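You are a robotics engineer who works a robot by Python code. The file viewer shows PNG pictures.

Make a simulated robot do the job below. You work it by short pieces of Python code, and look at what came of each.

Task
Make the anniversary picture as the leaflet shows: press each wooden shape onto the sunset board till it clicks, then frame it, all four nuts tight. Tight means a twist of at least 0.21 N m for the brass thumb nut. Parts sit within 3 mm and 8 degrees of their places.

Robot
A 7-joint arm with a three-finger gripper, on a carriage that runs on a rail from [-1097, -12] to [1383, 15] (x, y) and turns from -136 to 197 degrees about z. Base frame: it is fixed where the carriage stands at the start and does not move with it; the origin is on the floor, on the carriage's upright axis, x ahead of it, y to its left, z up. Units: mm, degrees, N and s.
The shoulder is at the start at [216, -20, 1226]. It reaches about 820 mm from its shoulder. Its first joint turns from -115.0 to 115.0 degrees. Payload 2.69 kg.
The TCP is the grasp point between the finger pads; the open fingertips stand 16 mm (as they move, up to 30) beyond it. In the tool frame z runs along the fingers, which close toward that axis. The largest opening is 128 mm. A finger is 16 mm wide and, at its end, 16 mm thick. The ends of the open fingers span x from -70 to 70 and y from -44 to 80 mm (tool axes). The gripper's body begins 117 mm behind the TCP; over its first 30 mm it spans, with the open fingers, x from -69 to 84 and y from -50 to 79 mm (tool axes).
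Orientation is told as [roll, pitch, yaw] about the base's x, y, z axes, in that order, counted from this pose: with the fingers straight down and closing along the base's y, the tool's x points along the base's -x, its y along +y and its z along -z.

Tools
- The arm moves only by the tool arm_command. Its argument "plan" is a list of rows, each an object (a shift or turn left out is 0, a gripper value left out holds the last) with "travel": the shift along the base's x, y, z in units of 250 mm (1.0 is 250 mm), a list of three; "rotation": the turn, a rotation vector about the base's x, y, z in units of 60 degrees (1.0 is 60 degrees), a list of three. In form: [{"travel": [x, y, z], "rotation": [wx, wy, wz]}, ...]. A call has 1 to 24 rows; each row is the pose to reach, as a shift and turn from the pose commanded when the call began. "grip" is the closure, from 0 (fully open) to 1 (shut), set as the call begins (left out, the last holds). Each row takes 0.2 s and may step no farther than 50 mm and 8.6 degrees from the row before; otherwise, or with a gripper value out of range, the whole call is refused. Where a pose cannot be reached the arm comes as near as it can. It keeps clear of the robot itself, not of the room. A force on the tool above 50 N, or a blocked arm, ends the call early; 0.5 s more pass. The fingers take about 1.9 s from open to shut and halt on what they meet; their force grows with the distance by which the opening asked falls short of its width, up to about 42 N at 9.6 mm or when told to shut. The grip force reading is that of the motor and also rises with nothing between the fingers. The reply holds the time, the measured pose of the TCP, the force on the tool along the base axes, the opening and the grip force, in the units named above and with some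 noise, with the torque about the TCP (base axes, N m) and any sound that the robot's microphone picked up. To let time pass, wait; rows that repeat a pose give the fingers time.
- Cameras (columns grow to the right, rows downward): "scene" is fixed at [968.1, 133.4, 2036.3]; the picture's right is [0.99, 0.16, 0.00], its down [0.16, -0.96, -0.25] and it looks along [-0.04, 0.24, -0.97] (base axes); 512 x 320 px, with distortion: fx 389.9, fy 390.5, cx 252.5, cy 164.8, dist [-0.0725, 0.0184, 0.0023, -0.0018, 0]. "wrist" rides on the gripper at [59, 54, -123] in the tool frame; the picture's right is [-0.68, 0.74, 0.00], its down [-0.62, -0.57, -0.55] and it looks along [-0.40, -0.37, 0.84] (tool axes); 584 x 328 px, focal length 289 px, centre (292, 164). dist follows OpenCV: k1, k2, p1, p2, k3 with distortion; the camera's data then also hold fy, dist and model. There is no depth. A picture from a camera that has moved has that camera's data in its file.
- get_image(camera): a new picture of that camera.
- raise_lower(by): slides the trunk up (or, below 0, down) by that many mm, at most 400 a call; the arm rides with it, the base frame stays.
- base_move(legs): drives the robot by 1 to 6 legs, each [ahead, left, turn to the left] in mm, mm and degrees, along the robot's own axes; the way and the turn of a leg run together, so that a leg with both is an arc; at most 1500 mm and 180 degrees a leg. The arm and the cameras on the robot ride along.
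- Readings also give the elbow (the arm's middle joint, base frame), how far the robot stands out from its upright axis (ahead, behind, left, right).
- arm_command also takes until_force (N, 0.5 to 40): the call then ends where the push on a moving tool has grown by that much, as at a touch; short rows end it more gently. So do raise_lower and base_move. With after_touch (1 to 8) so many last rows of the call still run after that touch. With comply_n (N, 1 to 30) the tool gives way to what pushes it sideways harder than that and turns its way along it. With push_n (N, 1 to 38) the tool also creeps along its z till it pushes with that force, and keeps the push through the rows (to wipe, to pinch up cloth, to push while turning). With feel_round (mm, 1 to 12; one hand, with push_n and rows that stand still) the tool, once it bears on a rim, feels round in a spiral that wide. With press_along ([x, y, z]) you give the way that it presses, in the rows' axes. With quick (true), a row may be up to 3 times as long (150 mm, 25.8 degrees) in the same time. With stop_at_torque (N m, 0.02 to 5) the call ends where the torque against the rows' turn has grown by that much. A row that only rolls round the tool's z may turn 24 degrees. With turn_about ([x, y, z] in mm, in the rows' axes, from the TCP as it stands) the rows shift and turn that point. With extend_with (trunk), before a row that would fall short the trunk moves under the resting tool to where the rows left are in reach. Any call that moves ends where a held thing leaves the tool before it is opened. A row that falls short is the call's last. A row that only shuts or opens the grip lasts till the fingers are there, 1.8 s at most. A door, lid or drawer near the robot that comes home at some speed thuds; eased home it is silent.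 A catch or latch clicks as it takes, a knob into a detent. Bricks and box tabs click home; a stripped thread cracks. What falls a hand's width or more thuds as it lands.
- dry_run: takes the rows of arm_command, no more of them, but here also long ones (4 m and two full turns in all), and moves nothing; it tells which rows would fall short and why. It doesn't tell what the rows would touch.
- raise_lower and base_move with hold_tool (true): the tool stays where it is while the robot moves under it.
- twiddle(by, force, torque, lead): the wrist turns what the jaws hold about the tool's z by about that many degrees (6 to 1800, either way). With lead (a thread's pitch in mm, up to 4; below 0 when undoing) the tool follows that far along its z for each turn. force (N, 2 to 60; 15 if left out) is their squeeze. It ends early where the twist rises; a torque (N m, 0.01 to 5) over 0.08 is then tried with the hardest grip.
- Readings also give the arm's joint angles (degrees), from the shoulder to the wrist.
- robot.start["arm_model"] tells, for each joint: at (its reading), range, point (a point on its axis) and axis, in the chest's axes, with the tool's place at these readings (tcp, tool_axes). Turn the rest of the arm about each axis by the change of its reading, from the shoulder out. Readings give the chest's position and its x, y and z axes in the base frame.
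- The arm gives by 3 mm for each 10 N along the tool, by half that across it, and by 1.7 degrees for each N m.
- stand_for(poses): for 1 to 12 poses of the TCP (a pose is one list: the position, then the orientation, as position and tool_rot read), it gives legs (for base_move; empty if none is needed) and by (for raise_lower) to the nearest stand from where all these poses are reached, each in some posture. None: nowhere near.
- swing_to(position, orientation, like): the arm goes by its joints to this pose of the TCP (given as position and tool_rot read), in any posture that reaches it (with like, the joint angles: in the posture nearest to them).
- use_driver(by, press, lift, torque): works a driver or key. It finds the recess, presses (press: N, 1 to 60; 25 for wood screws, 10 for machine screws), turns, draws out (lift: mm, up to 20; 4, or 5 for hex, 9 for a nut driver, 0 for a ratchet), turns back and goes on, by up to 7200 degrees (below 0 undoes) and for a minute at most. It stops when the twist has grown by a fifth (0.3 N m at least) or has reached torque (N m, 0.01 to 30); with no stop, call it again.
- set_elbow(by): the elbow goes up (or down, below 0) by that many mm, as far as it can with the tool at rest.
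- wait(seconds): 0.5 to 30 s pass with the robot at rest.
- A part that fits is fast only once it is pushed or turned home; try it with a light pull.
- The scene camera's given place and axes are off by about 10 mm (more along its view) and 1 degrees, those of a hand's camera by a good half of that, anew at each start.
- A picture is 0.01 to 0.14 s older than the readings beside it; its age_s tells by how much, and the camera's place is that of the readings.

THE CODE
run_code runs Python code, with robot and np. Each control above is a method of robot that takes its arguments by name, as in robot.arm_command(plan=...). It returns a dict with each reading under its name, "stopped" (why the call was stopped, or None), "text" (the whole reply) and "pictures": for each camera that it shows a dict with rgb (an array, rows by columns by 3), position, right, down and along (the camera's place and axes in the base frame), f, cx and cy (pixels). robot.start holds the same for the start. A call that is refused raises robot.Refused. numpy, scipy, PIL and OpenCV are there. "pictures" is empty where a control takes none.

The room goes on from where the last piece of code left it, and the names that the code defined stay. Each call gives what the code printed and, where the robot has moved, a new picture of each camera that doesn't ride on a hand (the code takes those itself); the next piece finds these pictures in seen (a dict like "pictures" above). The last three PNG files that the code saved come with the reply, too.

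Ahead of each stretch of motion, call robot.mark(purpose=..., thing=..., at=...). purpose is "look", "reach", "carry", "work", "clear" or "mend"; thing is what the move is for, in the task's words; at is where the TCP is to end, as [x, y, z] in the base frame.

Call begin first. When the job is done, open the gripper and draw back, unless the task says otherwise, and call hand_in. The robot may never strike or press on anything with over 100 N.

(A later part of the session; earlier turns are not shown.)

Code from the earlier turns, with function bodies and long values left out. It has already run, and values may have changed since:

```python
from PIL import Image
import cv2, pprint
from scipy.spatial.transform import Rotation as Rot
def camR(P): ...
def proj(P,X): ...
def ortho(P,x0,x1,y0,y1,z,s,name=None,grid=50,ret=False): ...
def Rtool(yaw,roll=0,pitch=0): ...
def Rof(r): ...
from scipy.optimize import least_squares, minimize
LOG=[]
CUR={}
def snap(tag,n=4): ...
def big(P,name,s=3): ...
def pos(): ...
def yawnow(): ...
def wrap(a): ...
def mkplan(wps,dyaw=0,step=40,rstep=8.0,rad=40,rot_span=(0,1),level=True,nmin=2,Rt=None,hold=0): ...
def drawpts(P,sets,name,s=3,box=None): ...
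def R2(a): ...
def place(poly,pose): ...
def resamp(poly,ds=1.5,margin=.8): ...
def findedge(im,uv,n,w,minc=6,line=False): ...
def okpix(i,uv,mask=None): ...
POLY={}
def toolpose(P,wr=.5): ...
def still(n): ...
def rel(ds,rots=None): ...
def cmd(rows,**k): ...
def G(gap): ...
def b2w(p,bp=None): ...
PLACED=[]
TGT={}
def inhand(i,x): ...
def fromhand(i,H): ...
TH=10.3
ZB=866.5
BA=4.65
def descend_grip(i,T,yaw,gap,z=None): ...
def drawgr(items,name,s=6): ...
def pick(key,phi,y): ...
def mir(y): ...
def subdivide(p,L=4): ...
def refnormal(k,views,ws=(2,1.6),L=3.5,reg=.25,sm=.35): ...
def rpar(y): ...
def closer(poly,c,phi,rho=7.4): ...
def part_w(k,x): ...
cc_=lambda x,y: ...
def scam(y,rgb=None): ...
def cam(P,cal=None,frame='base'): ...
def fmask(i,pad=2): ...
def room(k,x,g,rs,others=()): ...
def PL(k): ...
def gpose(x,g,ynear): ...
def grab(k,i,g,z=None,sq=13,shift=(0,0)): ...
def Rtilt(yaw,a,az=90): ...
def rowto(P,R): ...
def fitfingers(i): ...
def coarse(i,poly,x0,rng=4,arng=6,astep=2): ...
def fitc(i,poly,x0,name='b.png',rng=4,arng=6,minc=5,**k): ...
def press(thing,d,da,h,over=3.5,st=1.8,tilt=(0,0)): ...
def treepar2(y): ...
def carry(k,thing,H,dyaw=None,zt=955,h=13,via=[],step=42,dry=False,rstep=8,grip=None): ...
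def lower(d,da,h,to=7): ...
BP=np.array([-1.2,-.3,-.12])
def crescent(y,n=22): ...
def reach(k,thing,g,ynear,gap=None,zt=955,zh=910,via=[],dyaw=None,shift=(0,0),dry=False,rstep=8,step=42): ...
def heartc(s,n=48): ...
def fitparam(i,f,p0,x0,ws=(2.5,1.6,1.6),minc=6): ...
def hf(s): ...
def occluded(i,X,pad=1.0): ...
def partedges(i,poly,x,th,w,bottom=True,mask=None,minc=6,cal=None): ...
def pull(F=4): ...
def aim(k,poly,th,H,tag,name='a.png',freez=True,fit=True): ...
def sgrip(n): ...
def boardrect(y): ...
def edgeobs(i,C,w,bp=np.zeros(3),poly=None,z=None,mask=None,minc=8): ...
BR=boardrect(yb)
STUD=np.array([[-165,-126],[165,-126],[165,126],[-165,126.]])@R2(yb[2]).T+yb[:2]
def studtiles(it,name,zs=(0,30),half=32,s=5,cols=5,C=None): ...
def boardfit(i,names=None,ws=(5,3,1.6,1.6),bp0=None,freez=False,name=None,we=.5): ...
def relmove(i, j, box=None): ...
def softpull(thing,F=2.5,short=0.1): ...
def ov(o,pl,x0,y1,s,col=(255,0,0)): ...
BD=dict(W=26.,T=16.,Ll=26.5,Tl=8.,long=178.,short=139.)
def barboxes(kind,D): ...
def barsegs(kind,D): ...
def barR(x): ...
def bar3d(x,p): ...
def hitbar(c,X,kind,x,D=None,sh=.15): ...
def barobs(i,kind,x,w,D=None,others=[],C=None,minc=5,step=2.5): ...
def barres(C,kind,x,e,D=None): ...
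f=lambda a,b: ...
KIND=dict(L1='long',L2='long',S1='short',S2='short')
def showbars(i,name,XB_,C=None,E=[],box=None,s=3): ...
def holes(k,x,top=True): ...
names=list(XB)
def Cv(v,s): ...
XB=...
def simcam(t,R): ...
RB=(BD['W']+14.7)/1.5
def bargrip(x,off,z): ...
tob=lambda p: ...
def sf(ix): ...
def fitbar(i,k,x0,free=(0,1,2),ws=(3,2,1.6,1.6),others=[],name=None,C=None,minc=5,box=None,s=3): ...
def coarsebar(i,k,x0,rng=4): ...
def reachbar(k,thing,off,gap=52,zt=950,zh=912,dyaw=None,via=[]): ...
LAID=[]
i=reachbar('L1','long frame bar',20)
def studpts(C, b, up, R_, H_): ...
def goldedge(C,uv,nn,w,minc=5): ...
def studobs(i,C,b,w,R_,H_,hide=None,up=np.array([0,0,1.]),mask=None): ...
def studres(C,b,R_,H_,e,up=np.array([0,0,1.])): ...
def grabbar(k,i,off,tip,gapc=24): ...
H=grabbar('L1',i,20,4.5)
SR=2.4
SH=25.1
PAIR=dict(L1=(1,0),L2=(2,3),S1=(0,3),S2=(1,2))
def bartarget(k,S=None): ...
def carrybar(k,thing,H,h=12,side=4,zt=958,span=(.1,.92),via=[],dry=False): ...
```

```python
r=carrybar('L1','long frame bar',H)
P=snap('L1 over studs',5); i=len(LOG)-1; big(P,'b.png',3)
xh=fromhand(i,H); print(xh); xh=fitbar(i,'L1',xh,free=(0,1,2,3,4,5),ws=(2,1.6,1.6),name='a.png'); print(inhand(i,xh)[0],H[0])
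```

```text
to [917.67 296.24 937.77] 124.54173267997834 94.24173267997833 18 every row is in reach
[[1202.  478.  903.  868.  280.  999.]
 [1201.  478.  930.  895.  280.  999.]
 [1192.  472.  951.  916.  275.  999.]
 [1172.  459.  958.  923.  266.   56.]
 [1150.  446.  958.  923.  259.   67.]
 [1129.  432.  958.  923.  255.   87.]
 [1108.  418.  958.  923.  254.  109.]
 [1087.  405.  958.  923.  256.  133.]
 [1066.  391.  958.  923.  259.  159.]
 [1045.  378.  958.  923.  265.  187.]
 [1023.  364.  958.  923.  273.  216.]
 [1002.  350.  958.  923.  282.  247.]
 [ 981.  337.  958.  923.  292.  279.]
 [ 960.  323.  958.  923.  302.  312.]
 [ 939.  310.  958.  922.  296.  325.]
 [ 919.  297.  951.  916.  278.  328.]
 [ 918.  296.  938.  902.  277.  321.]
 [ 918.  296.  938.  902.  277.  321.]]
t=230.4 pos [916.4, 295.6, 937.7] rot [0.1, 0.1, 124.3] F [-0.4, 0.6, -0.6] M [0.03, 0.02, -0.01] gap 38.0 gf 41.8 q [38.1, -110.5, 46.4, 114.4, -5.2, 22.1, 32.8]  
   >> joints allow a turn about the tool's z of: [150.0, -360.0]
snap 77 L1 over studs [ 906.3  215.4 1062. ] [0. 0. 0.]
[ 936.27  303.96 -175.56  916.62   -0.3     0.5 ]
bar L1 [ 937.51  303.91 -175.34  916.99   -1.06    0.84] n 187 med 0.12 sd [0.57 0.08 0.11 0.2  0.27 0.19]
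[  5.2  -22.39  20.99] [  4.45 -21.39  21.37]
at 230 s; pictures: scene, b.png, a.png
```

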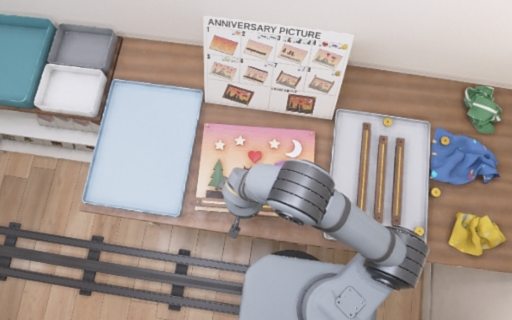

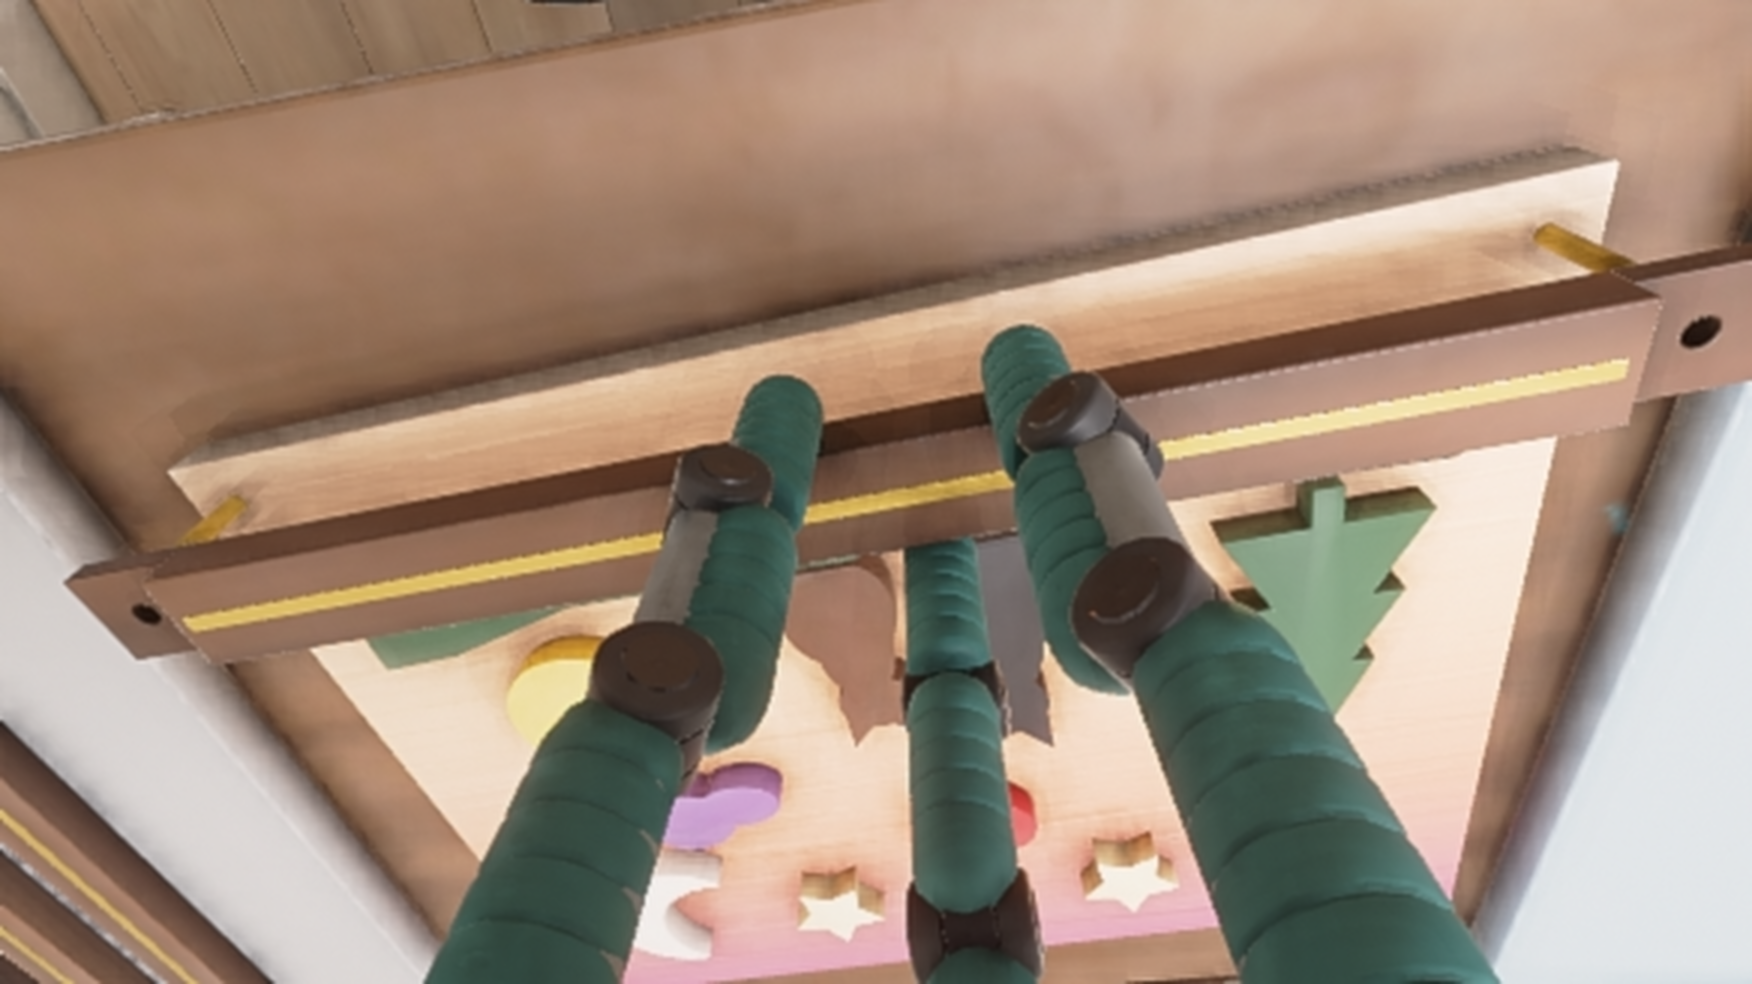

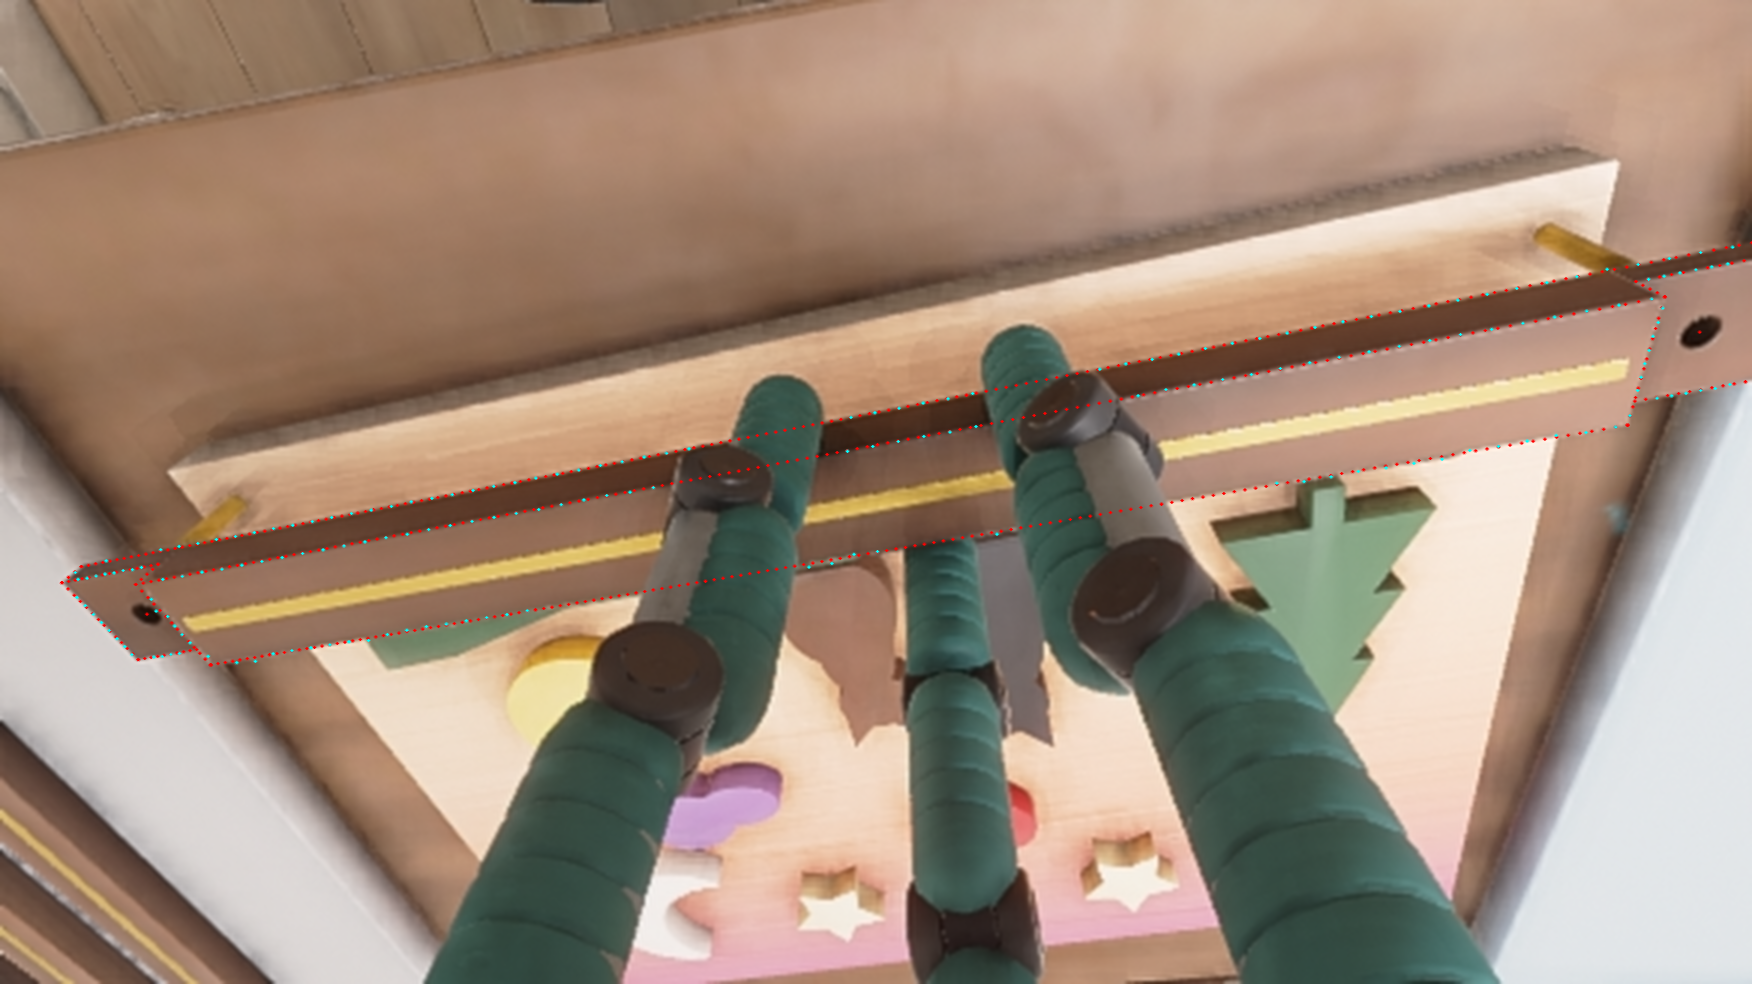

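```python
def movecam(C,y,c):
    R=Rot.from_rotvec(np.radians(y[3:6])).as_matrix(); D=dict(C); D['position']=c+R@(C['position']-c)+y[:3]
    for q in ('right','down','along'): D[q]=R@C[q]
    return D
def trayfit(i,names,X0,ws=(2,1.6,1.6),freef=False):
    C=cam(i); c=toolpose(LOG[i])[0]; X={k:np.r_[X0[k][:3],854.3+BD['T'],0,0] for k in names}; y=np.zeros(4)
    def mk(y):
        D=movecam(C,np.r_[0,0,y[0],y[1],y[2],0],c); D['f']=C['f']*(1+y[3]/100); return D
    for w in ws:
        D=mk(y); E={k:barobs(i,KIND[k],X[k],w,C=D,others=[(KIND[q],X[q]) for q in names if q!=k]) for k in names}
        def res(z):
            D=mk(z[:4]); return np.r_[np.concatenate([barres(D,KIND[k],np.r_[z[4+3*n:7+3*n],X[k][3:]],E[k]) for n,k in enumerate(names) if E[k]]),z[3]*(.1 if freef else 300),z[1:3]*.5/.3]
        s=least_squares(res,np.r_[y,np.concatenate([X[k][:3] for k in names])],loss='cauchy',f_scale=.4); y=s.x[:4]
        for n,k in enumerate(names): X[k][:3]=s.x[4+3*n:7+3*n]
    print('tray view',i,'dz,rx,ry,f',y,'n',len(s.fun),'med %.2f'%np.median(np.abs(s.fun)),'sd',(np.sqrt(np.diag(np.linalg.pinv(s.jac.T@s.jac)))*.3)[:4]); return mk(y),X
X0=dict(XB); X0['L2']=XB['L2']+[1,1,0,0,0,0]; X0['S1']=XB['S1']+[1,1,0,0,0,0]; X0['S2']=XB['S2']+[1,1,0,0,0,0]
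D75,X75=trayfit(75,names,X0); _=trayfit(75,names,X75,freef=True)
D76,X76=trayfit(76,names,X75); _=trayfit(76,names,X76,freef=True); print(X75,X76)
def campose(C,x): # bar pose in the camera frame
    return camR(C).T@(np.array([x[0],x[1],x[3]])-C['position']),camR(C).T@barR(x)
def fromcam(C,Hc):
    p=C['position']+camR(C)@Hc[0]; Rp=camR(C)@Hc[1]; tl=np.cross([0,0,1],Rp[:,2]); Rz=Rot.from_rotvec(-tl).as_matrix()@Rp
    return np.array([p[0],p[1],np.degrees(np.arctan2(Rz[1,0],Rz[0,0]))%360,p[2],np.degrees(tl[0]),np.degrees(tl[1])])
HC=campose(D76,X76['L1'])
PP={k:(POLY['star1'] if k.startswith('star') else POLY[k]) for k in PLACED}
def boardobs(i,D,w,hide,parts=True):
    O=[]
    def add(p,n,z,thick,minc):
        X=np.c_[p,np.full(len(p),z)]; ok=(X-D['position'])@D['along']>30
        if not ok.any(): return
        p,n,X=p[ok],n[ok],X[ok]; uv=proj(D,X); Tg=np.c_[-n[:,1],n[:,0],np.zeros(len(n))]; tg=proj(D,X+Tg)-uv; nn=np.c_[tg[:,1],-tg[:,0]]; nn/=np.linalg.norm(nn,axis=1,keepdims=True)
        sep=np.abs(((proj(D,X-[0,0,thick])-uv)*nn).sum(1)); fac=((D['position'][:2]-X[:,:2])*n).sum(1)>0; ok=okpix(i,uv,fmask(i,3))&(~fac|(sep>max(3,w*1.3)))
        for dd in (-3,0,3): ok&=~hide(X+np.c_[n*dd*.7,np.zeros(len(n))])
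        if not ok.any(): return
        off,good,_=findedge(D['rgb'],uv[ok],nn[ok],w,minc); k=np.where(ok)[0][good]
        if len(k): O.append(dict(X=X[k],uv=uv[k]+nn[k]*off[good,None],nn=nn[k]))
    p,n,_=resamp(BR,3,4); add(p,n,ZB,16,6)
    if parts:
        for k in PLACED:
            if k=='moon': continue
            p,n,_=resamp(place(PP[k],TGT[k]),2.5,1.5); add(p,n,ZB+TH,TH,6)
    return O
def boardcam6(i,hide,y0=None,ws=(5,3,1.6,1.6),name=None,parts=True,freef=False,wr=1.5):
    # camera pose in the board's map frame
    C=cam(i); c=toolpose(LOG[i])[0]; y=np.r_[-BP[:2],0,0,0,-BP[2],0] if y0 is None else np.array(y0,float)
    def mk(y): D=movecam(C,y,c); D['f']=C['f']*(1+y[6]/100); return D
    for w in ws:
        D=mk(y); O=boardobs(i,D,w,lambda X:hide(D,X),parts)
        def res(z):
            D=mk(z); return np.r_[np.concatenate([((proj(D,o['X'])-o['uv'])*o['nn']).sum(1) for o in O]),z[3:5]*(wr if w<4 else 10),z[6]*(.1 if freef and w<2 else 300)]
        s=least_squares(res,y,loss='cauchy',f_scale=max(.4,w/4)); y=s.x
    print('board view',i,y,'n',len(s.fun),'med %.2f'%np.median(np.abs(s.fun)),'sd',np.sqrt(np.diag(np.linalg.pinv(s.jac.T@s.jac)))*.3)
    D=mk(y)
    if name: drawpts(D,[(proj(D,o['X']),(255,0,0)) for o in O]+[(o['uv'],(0,255,255)) for o in O],name)
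    return D,y
hideL=lambda D,X: hitbar(D['position'],X,'long',fromcam(D,HC),sh=-1)
D77,y77=boardcam6(77,hideL,name='a.png'); _=boardcam6(77,hideL,y77,(1.6,1.6),parts=False); _=boardcam6(77,hideL,y77,(1.6,1.6),freef=True)
xh=fromcam(D77,HC); print('bar in board map',xh)
```

```text
tray view 75 dz,rx,ry,f [-0.13 -0.25 -0.08  0.  ] n 429 med 0.09 sd [0.08 0.06 0.06 0.  ]
tray view 75 dz,rx,ry,f [ 0.21 -0.25 -0.11  0.21] n 432 med 0.09 sd [0.79 0.07 0.1  0.49]
tray view 76 dz,rx,ry,f [-0.49 -0.26 -0.03  0.  ] n 399 med 0.10 sd [0.09 0.06 0.06 0.  ]
tray view 76 dz,rx,ry,f [ 0.42 -0.31 -0.14  0.64] n 398 med 0.10 sd [0.72 0.07 0.11 0.5 ]
{'L1': array([1208.46,  457.86,   90.76,  867.1 ,    0.  ,    0.  ]), 'L2': array([1263.39,  458.59,   90.8 ,  867.1 ,    0.  ,    0.  ]), 'S1': array([1317.84,  491.46,   90.83,  867.1 ,    0.  ,    0.  ]), 'S2': array([  2009.55, -43550.85,    170.74,    867.1 ,      0.  ,      0.  ])} {'L1': array([1208.94,  457.44,   90.4 ,  867.1 ,    0.  ,    0.  ]), 'L2': array([1263.76,  458.11,   90.71,  867.1 ,    0.  ,    0.  ]), 'S1': array([1318.28,  491.13,   90.75,  867.1 ,    0.  ,    0.  ]), 'S2': array([  2009.55, -43550.85,    170.74,    867.1 ,      0.  ,      0.  ])}
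board view 77 [ 1.62  1.69 -0.94  0.05 -0.    0.17 -0.  ] n 392 med 0.11 sd [0.1  0.03 0.06 0.02 0.03 0.02 0.  ]
board view 77 [ 1.46  1.64 -0.99  0.1  -0.04  0.15 -0.  ] n 219 med 0.07 sd [0.31 0.03 0.11 0.03 0.07 0.03 0.  ]
board view 77 [ 1.75  2.28 -1.74 -0.02  0.01  0.18 -0.44] n 392 med 0.11 sd [0.12 0.32 0.43 0.04 0.03 0.02 0.24]
bar in board map [937.86 305.72 184.61 915.7   -0.28   0.49]
at 230 s; pictures: a.png
```

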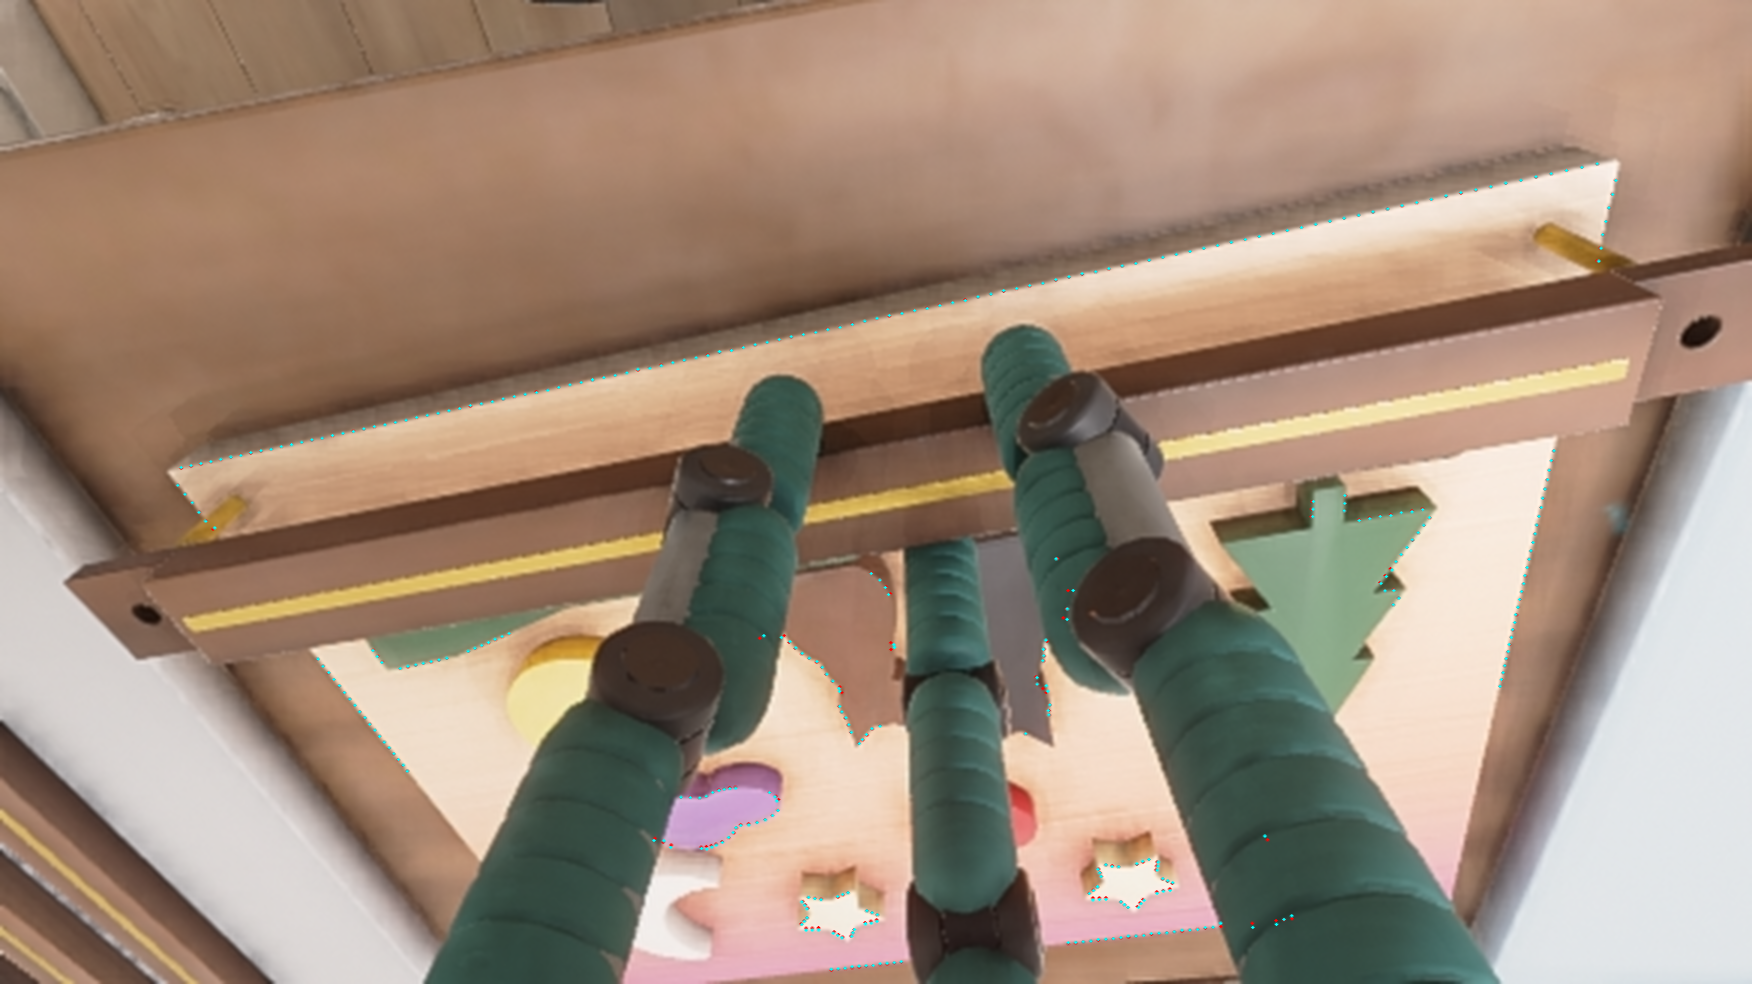

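```python
def fitstud(i,D,k,hide,b0=None,z0=0,ws=(2.5,1.6,1.6)):
    y=(STUD[k] if b0 is None else b0).copy()
    for w in ws:
        es=studobs(i,D,np.r_[y,ZB],w,SR,SH,hide=hide)
        if es is None: return None,None
        s=least_squares(lambda z:studres(D,np.r_[z,ZB],SR,SH,es),y,loss='cauchy',f_scale=.4); y=s.x
    print('stud',k,y,'off',(y-STUD[k])@R2(BA),'n',np.bincount(es['id'],minlength=3),'med %.2f'%np.median(np.abs(s.fun))); return y,es
def holeblob(C,X,rad=3.2):
    # centre of the dark hole in the plane z of X
    s=10; raw,_=ortho(C,X[0]-6,X[0]+6,X[1]-6,X[1]+6,X[2],s,None,0,ret=True); g=raw.astype(float).mean(2); n=g.shape[0]
    yy,xx=np.mgrid[:g.shape[0],:g.shape[1]]; px=xx/s-6; py=6-yy/s; ring=(np.hypot(px,py)>4.6)&(np.hypot(px,py)<5.6); bg=np.median(g[ring]); lo=np.percentile(g[np.hypot(px,py)<3],10)
    wgt=np.clip((bg*.85-g)/(bg*.85-lo)*1.4,0,1)*(np.hypot(px,py)<4.8); return X+[(wgt*px).sum()/wgt.sum(),(wgt*py).sum()/wgt.sum(),0]
def tilefit(D,items,name,half=26,s=11):
    T=[]
    for c,sets in items:
        n=2*half*s; g=(np.arange(n)-n/2+.5)/s; X,Y=np.meshgrid(g+c[0],g+c[1]); t=np.clip(cv2.remap(D['rgb'].astype(np.float32),X.astype(np.float32),Y.astype(np.float32),cv2.INTER_LANCZOS4),0,255).astype(np.uint8)
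        for pts,col in sets:
            for q in pts: cv2.circle(t,tuple(int(v) for v in ((q-c)*s+n/2-.5)*16),22,col,-1,cv2.LINE_AA,4)
        T.append(t)
    Image.fromarray(np.hstack(T)).save(name)
circ=lambda c,r,n=20: c+r*np.c_[np.cos(np.arange(n)*2*np.pi/n),np.sin(np.arange(n)*2*np.pi/n),np.zeros(n)]
SM=STUD.copy(); items=[]; hs=holes('L1',xh)
for n,k in enumerate(PAIR['L1']):
    y,es=fitstud(77,D77,k,lambda X:hitbar(D77['position'],X,'long',xh,sh=-1.2)); SM[k]=y; hb=holeblob(D77,hs[n]); print('hole model',hs[n],'blob',hb-hs[n])
    items.append((proj(D77,np.r_[y,ZB+24])[0],[(proj(D77,studpts(D77,np.r_[y,ZB],np.array([0,0,1.]),SR,SH)[0]),(255,0,0)),(es['uv'],(0,255,255)),(proj(D77,circ(hs[n],3.2)),(0,255,0))]))
print(np.linalg.norm(SM[0]-SM[1])); tilefit(D77,items,'a.png',half=36,s=11)
```

```text
stud 1 [1104.02  314.21] off [-0.05 -0.39] n [16  5  0] med 0.16
hole model [1102.26  318.93  907.23] blob [0.2  0.09 0.  ]
stud 0 [774.96 287.66] off [-0.18  0.21] n [18  5  0] med 0.06
hole model [773.34 292.43 910.2 ] blob [-0.3   0.19  0.  ]
330.1310028101991
at 230 s; pictures: a.png
```

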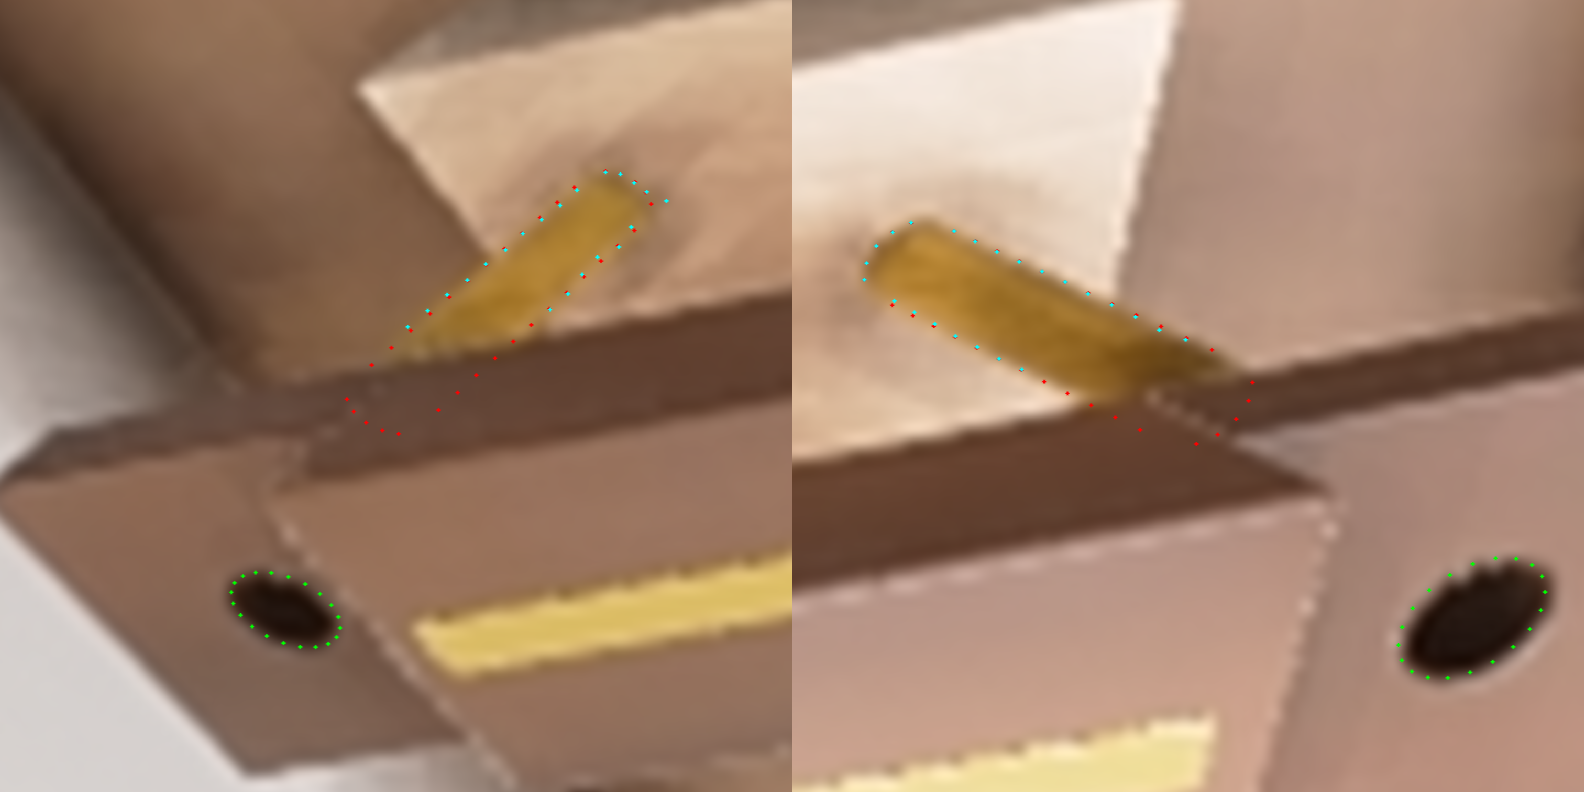

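```python
def barerr(k,D,HC,SM,hoff):
    xh=fromcam(D,HC); hb=holes(k,xh,top=False)+hoff@barR(xh).T; a,b=SM[list(PAIR[k])]
    c=hb.mean(0); tc=(a+b)/2; da=wrap(np.degrees(np.arctan2(*(b-a)[::-1])-np.arctan2(*(hb[1]-hb[0])[1::-1])))
    print('hole-stud',hb[0,:2]-a,hb[1,:2]-b,'above tips',hb[:,2]-ZB-SH,'tilt',xh[4:],'da %.2f'%da); return xh,c,tc,da
def barrows(i,y,xh,c,tc,da,zs,fs,lev=1.):
    t=toolpose(LOG[i])[0]+y[:3]; w=np.array([-xh[4]*lev,-xh[5]*lev,da]); ds=[];rs=[]
    for z,f in zip(zs,fs):
        R=Rot.from_rotvec(np.radians(w*f)).as_matrix(); ds.append(c+np.r_[(tc-c[:2])*f,z]+R@(t-c)-t); rs.append(w*f)
    return rel(ds,rs)
hs=holes('L1',xh); hoff=np.array([(holeblob(D77,q)-q)@barR(xh) for q in hs])*.7; print(hoff)
xh,c,tc,da=barerr('L1',D77,HC,SM,hoff); dz=c[2]-(ZB+SH+2.5)
r=cmd(barrows(77,y77,xh,c,tc,da,[-dz*.3,-dz*.7,-dz,-dz],[.6,1,1,1]))
P=snap('L1 close',5); i=len(LOG)-1
D,y=boardcam6(i,hideL,y77,ws=(3,1.6,1.6)); xh,c,tc,da=barerr('L1',D,HC,SM,hoff)
items=[]; hs=holes('L1',xh)
for n,k in enumerate(PAIR['L1']):
    yy,es=fitstud(i,D,k,lambda X:hitbar(D['position'],X,'long',xh,sh=-1.2),b0=SM[k],ws=(1.6,1.6)); print('blob',holeblob(D,hs[n])-hs[n])
    items.append((proj(D,np.r_[SM[k],ZB+24])[0],[(proj(D,studpts(D,np.r_[SM[k],ZB],np.array([0,0,1.]),SR,SH)[0]),(255,0,0)),(proj(D,circ(hs[n],3.2)),(0,255,0))]))
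tilefit(D,items,'a.png',half=36,s=11)
```

```text
[[-0.15 -0.05  0.  ]
 [ 0.2  -0.15 -0.  ]]
hole-stud [-1.66  4.76] [-1.88  4.88] above tips [ 9.81 12.78] tilt [-0.28  0.49] da 0.02
t=231.4 pos [917.2, 291.9, 929.4] rot [-0.3, 0.1, 125.0] F [-0.3, -0.2, -1.5] M [-0.01, 0.0, -0.01] gap 38.0 gf 42.0 q [37.9, -111.3, 47.8, 114.4, -5.6, 21.0, 34.1]  
   >> joints allow a turn about the tool's z of: [150.0, -360.0]
snap 78 L1 close [ 907.4  209.6 1053.6] [0. 0. 0.]
board view 78 [ 1.36  1.33 -1.03 -0.08 -0.03  0.11 -0.  ] n 407 med 0.17 sd [0.1  0.03 0.06 0.02 0.02 0.02 0.  ]
hole-stud [-0.56  1.44] [-0.54 -1.37] above tips [3.06 3.22] tilt [-0.26  0.01] da -0.49
stud 1 [1103.95  314.45] off [-0.1  -0.15] n [3 4 0] med 0.04
blob [0.15 0.13 0.  ]
stud 0 [774.58 287.61] off [-0.56  0.19] n [0 2 0] med 0.00
blob [-0.31  0.19  0.  ]
at 231 s; pictures: scene, a.png
```

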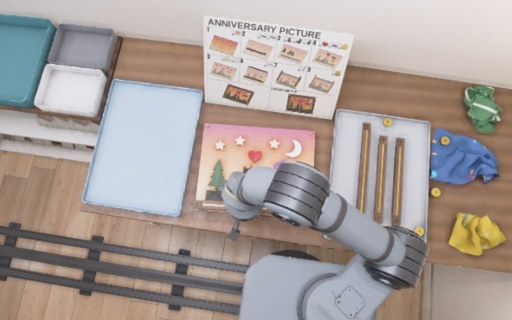

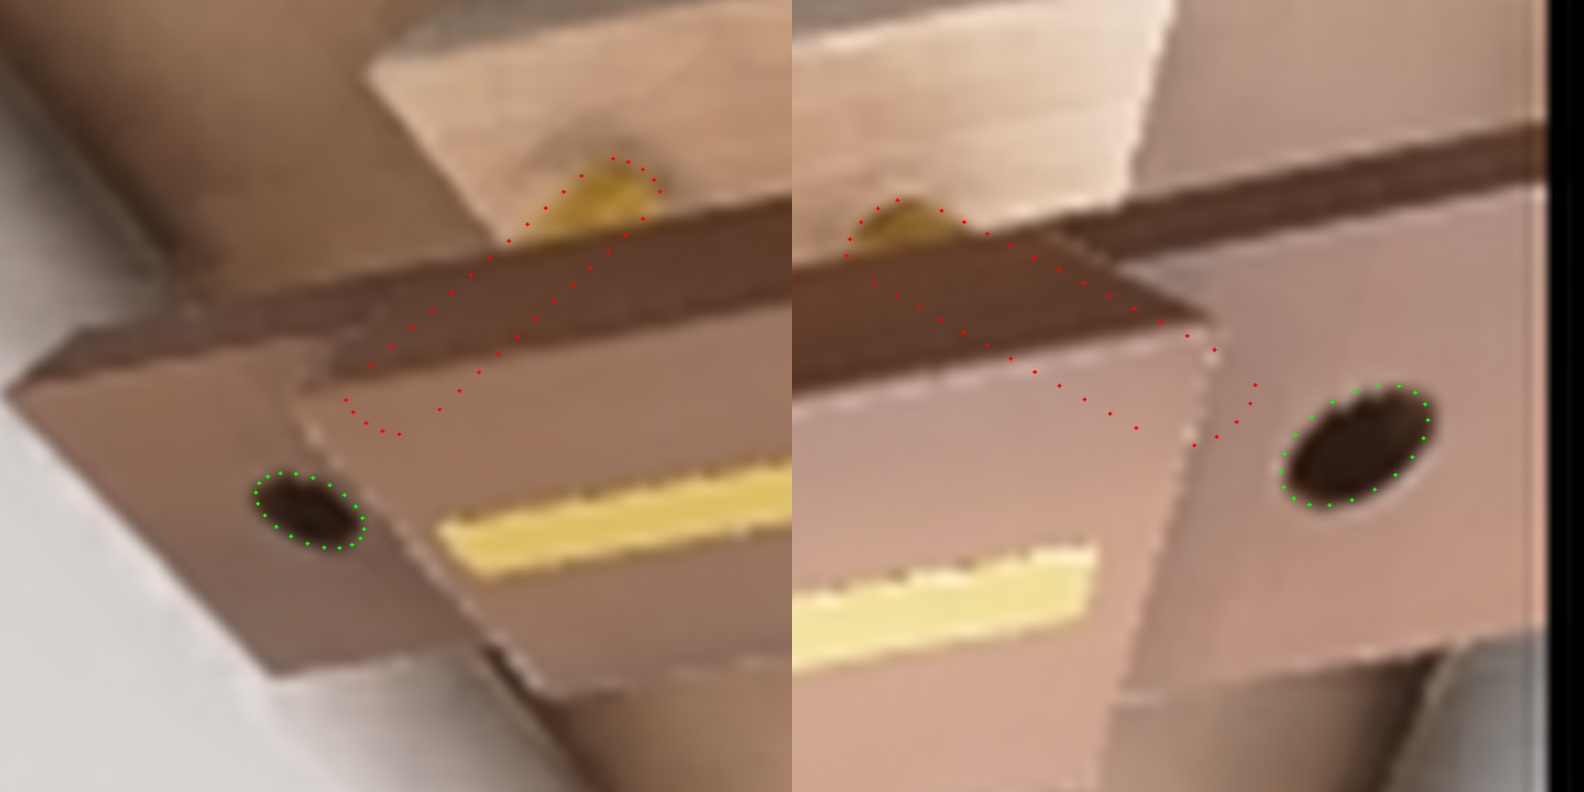

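```python
def look(k,tag,hide,ws=(2.5,1.6,1.6)):
    global i,D,y,xh,c,tc,da
    P=snap(tag,5); i=len(LOG)-1; D,y=boardcam6(i,hide,y,ws=ws); xh,c,tc,da=barerr(k,D,HC,SM,hoff)
def showends(k,name='a.png'):
    items=[]; hs=holes(k,xh)
    for n,q in enumerate(PAIR[k]):
        items.append((proj(D,np.r_[SM[q],ZB+24])[0],[(proj(D,studpts(D,np.r_[SM[q],ZB],np.array([0,0,1.]),SR,SH)[0]),(255,0,0)),(proj(D,circ(hs[n],3.2)),(0,255,0))]))
    tilefit(D,items,name,half=36,s=11)
r=cmd(barrows(i,y,xh,c,tc,da,[-.8,-1.6,-1.6],[1,1,1],lev=0)); look('L1','L1 close 2',hideL)
```

```text
t=232.2 pos [917.9, 291.0, 928.4] rot [-0.3, 0.2, 124.5] F [0.1, -0.4, -0.5] M [0.0, 0.01, 0.01] gap 38.0 gf 41.4 q [38.1, -111.4, 48.0, 114.4, -5.5, 20.7, 34.5]  
   >> joints allow a turn about the tool's z of: [150.0, -360.0]
snap 79 L1 close 2 [ 906.9  210.9 1051.5] [0. 0. 0.]
board view 79 [ 1.82  1.35 -0.74 -0.07 -0.02  0.09 -0.  ] n 406 med 0.18 sd [0.1  0.03 0.06 0.02 0.02 0.02 0.  ]
hole-stud [ 0.49 -0.03] [0.26 0.13] above tips [1.79 2.01] tilt [-0.27  0.02] da 0.03
at 232 s; pictures: scene
```

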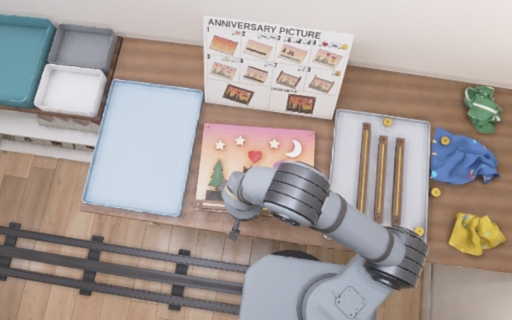

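```python
r=cmd(rel([[-.2,0,-1.5],[-.2,0,-3],[-.2,0,-5],[-.2,0,-7.5],[-.2,0,-10],[-.2,0,-10]]),until_force=2.5); look('L1','L1 entering',hideL,ws=(3,1.6,1.6)); showends('L1')
```

```text
t=233.6 pos [917.9, 292.2, 918.1] rot [-0.3, 0.2, 124.5] F [0.0, -0.1, -2.0] M [0.0, 0.04, -0.03] gap 38.0 gf 41.8 q [38.1, -111.4, 49.9, 113.8, -5.1, 19.3, 34.9]  
   >> joints allow a turn about the tool's z of: [150.0, -360.0]
snap 80 L1 entering [ 905.8  211.2 1041.8] [0. 0. 0.]
board view 80 [ 1.89  0.91 -0.65 -0.13 -0.01  0.12 -0.  ] n 386 med 0.18 sd [0.08 0.03 0.06 0.03 0.02 0.02 0.  ]
hole-stud [-0.08  0.3 ] [-0.29  0.22] above tips [-8.29 -7.87] tilt [-0.36  0.04] da -0.01
at 234 s; pictures: scene, a.png
```

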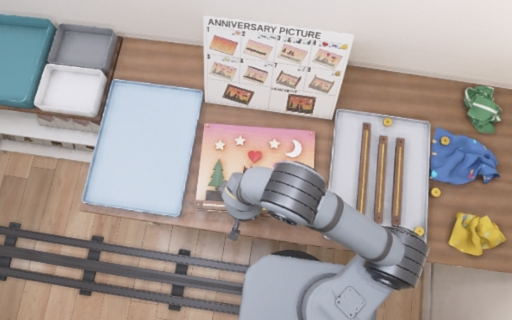

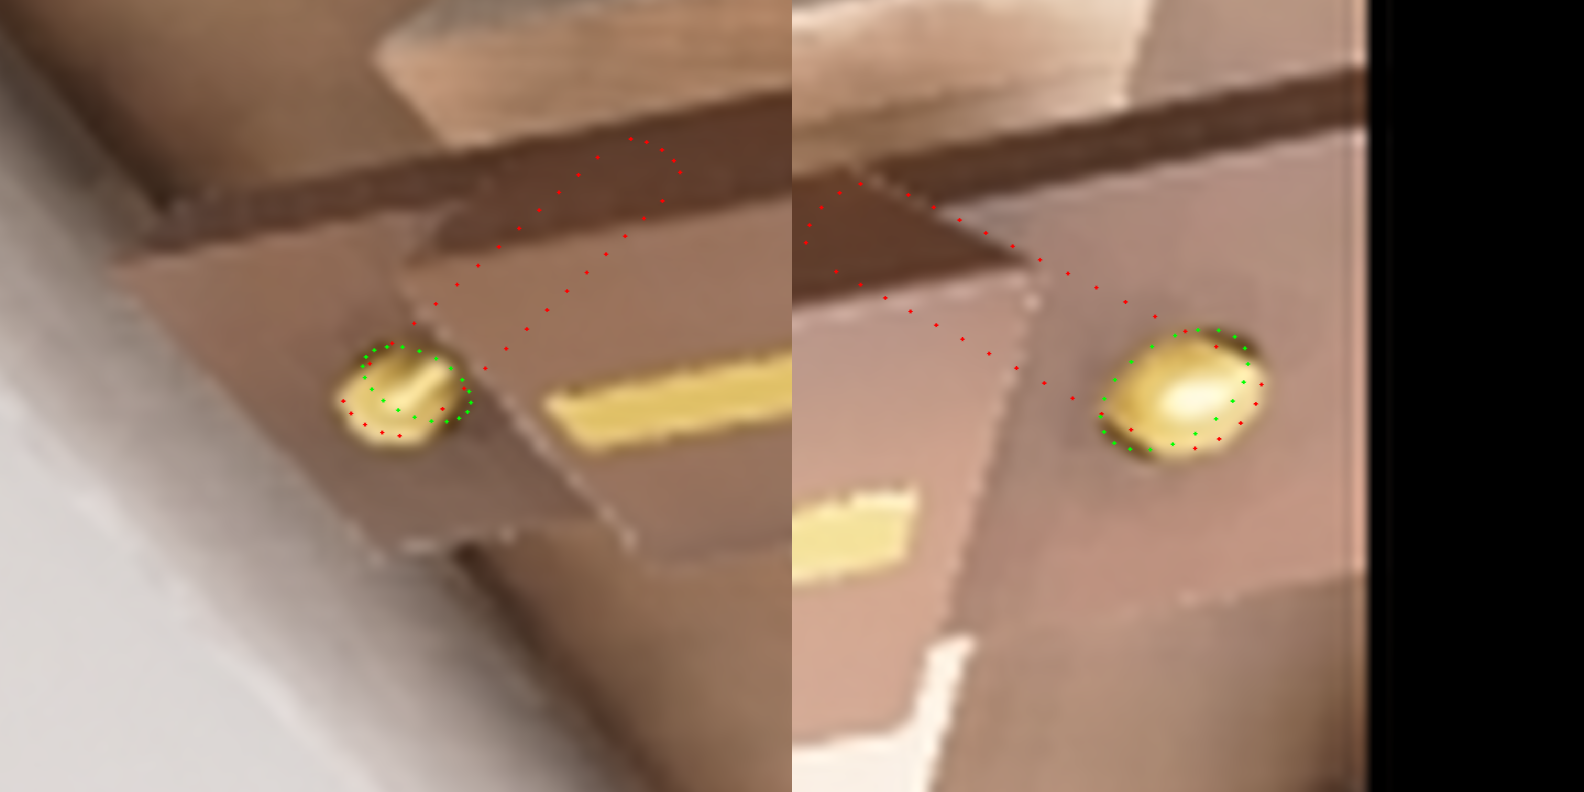

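```python
r=cmd(rel([[0,-.1,-3],[0,-.1,-6.5],[0,-.1,-10.2],[0,-.1,-10.2]]),until_force=3)
p=pos(); robot.mark(purpose='clear',thing='long frame bar',at=[p[0],p[1],p[2]+45])
r=cmd(still(2)+rel([[0,0,8],[0,0,28],[0,0,45]]),grip=G(52))
P=snap('L1 laid',5); i=len(LOG)-1
xl=np.r_[(SM[0]+SM[1])/2,184.6,ZB+BD['T'],0,0]
D,y=boardcam6(i,lambda D,X:hitbar(D['position'],X,'long',xl,sh=-2),y,ws=(4,2.5,1.6,1.6))
xl=fitbar(i,'L1',xl,free=(0,1,2,3,5),C=D,name='a.png'); print('bottom above board',xl[3]-BD['T']-ZB)
```

```text
t=235.1 pos [917.6, 291.4, 907.3] rot [-0.3, 0.2, 124.5] F [1.0, 0.5, -0.7] M [0.05, -0.04, -0.02] gap 38.0 gf 41.6 q [38.1, -111.4, 51.7, 113.2, -5.0, 17.9, 35.6] STOP stopped in row 4: the force on the tool changed by as much as was asked; the commanded pose now lies on the row's line, as far along as the tool got
   >> joints allow a turn about the tool's z of: [150.0, -360.0]
   >> stopped in row 4: the force on the tool changed by as much as was asked; the commanded pose now lies on the row's line, as far along as the tool got
t=237.0 pos [920.4, 290.8, 954.6] rot [-0.3, 0.2, 124.5] F [0.1, 0.6, 0.7] M [-0.01, 0.03, 0.02] gap 51.9 gf 0.0 q [37.2, -110.7, 43.2, 116.1, -6.5, 24.4, 34.0]  
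   >> joints allow a turn about the tool's z of: [150.0, -360.0]
snap 81 L1 laid [ 907.7  209.8 1077.6] [0. 0. 0.]
board view 81 [ 0.66  0.6  -1.5   0.17  0.02  0.13  0.  ] n 442 med 0.16 sd [0.1  0.07 0.05 0.02 0.02 0.03 0.  ]
bar L1 [939.24 300.59 184.75 879.88   0.     0.14] n 213 med 0.16 sd [0.54 0.08 0.11 0.22 0.24]
bottom above board 0.5790046697670732
at 237 s; pictures: scene, a.png
```

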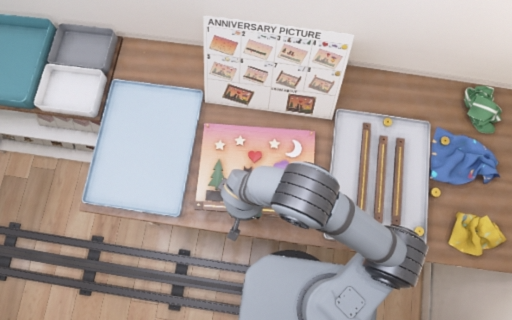

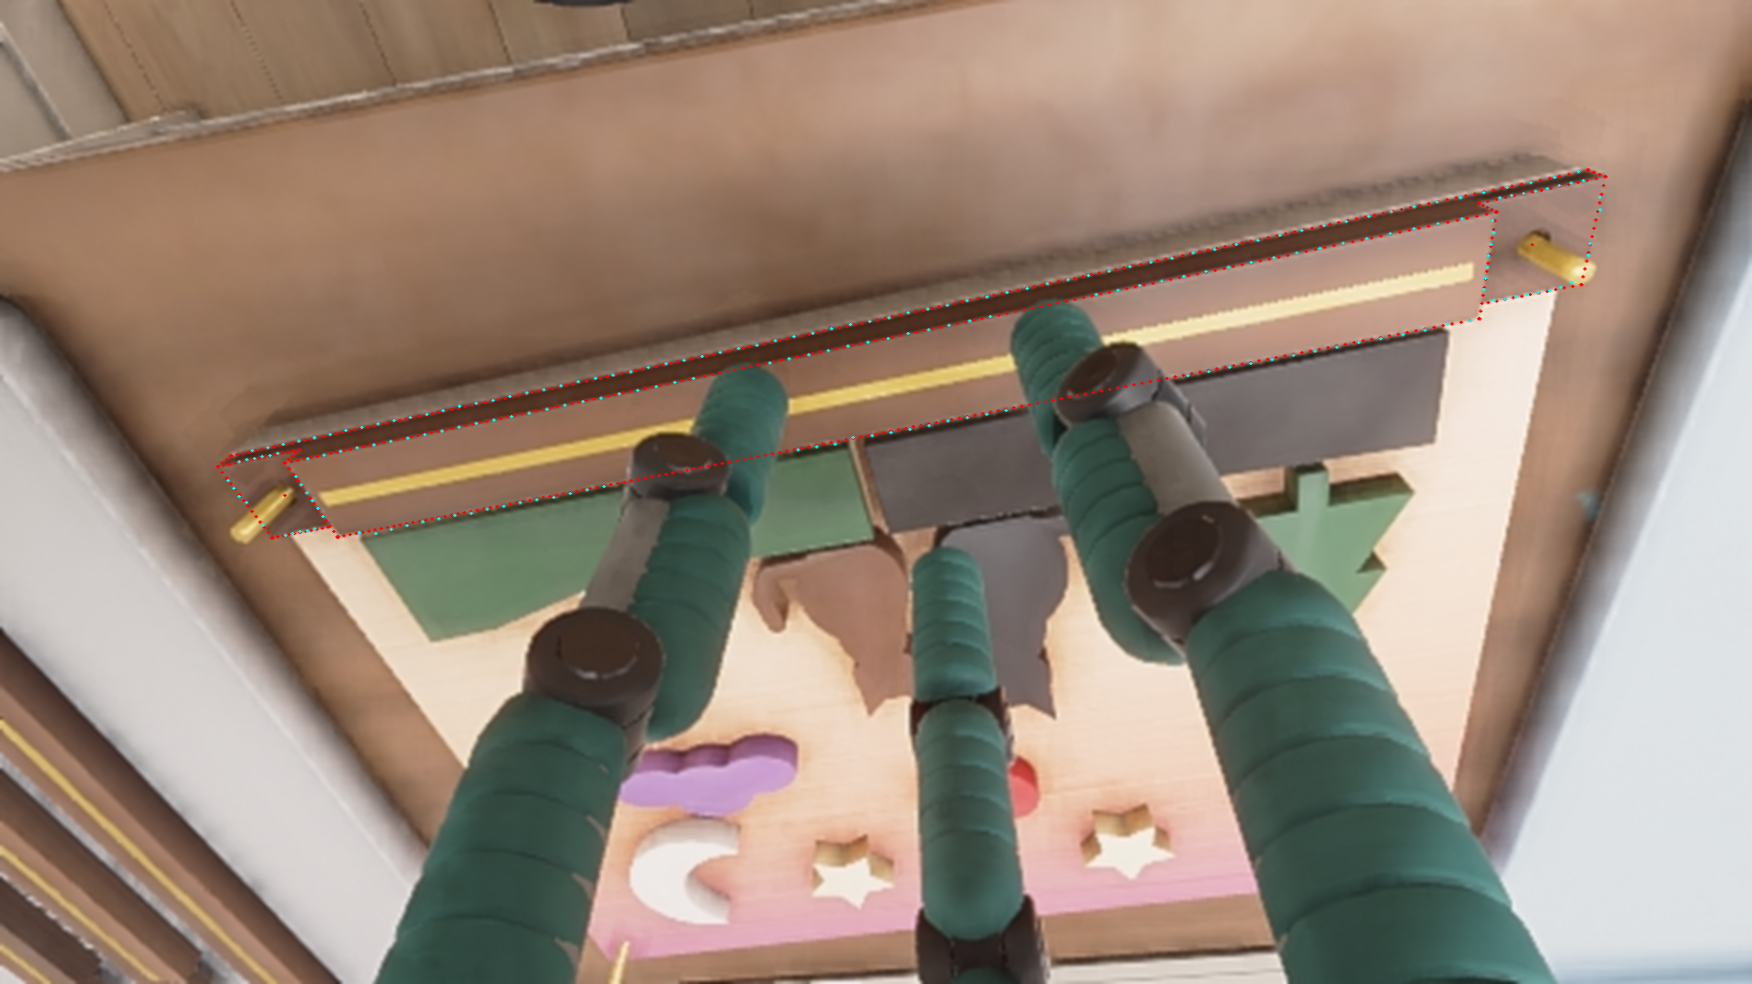

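```python
LAID.append('L1'); XL={'L1':xl}
XB['L2'][:3]=[1263.3,459.2,90.6]; XB['S1'][:2]+=[1,.8]; XB['S2'][:2]+=[1,.8]
i=reachbar('L2','long frame bar',20,gap=52)
```

```text
to [1256.4   479.13  912.  ] 30.599999999999994 -93.9 16 every row is in reach
t=240.6 pos [1254.1, 479.0, 911.9] rot [-0.1, 0.1, 30.3] F [0.4, -0.4, -1.2] M [0.05, 0.01, -0.02] gap 51.9 gf 0.1 q [67.5, -73.2, 50.5, 112.0, -4.8, 20.5, 60.4]  
   >> joints allow a turn about the tool's z of: [110.0, -230.0]
snap 82 above L2 [1176.7  495.4 1034.8] [0. 0. 0.]
bar L2 [1263.94  459.9    90.43  867.1     0.      0.  ] n 196 med 0.13 sd [0.03 0.14 0.02]
at 241 s; pictures: scene, a.png
```

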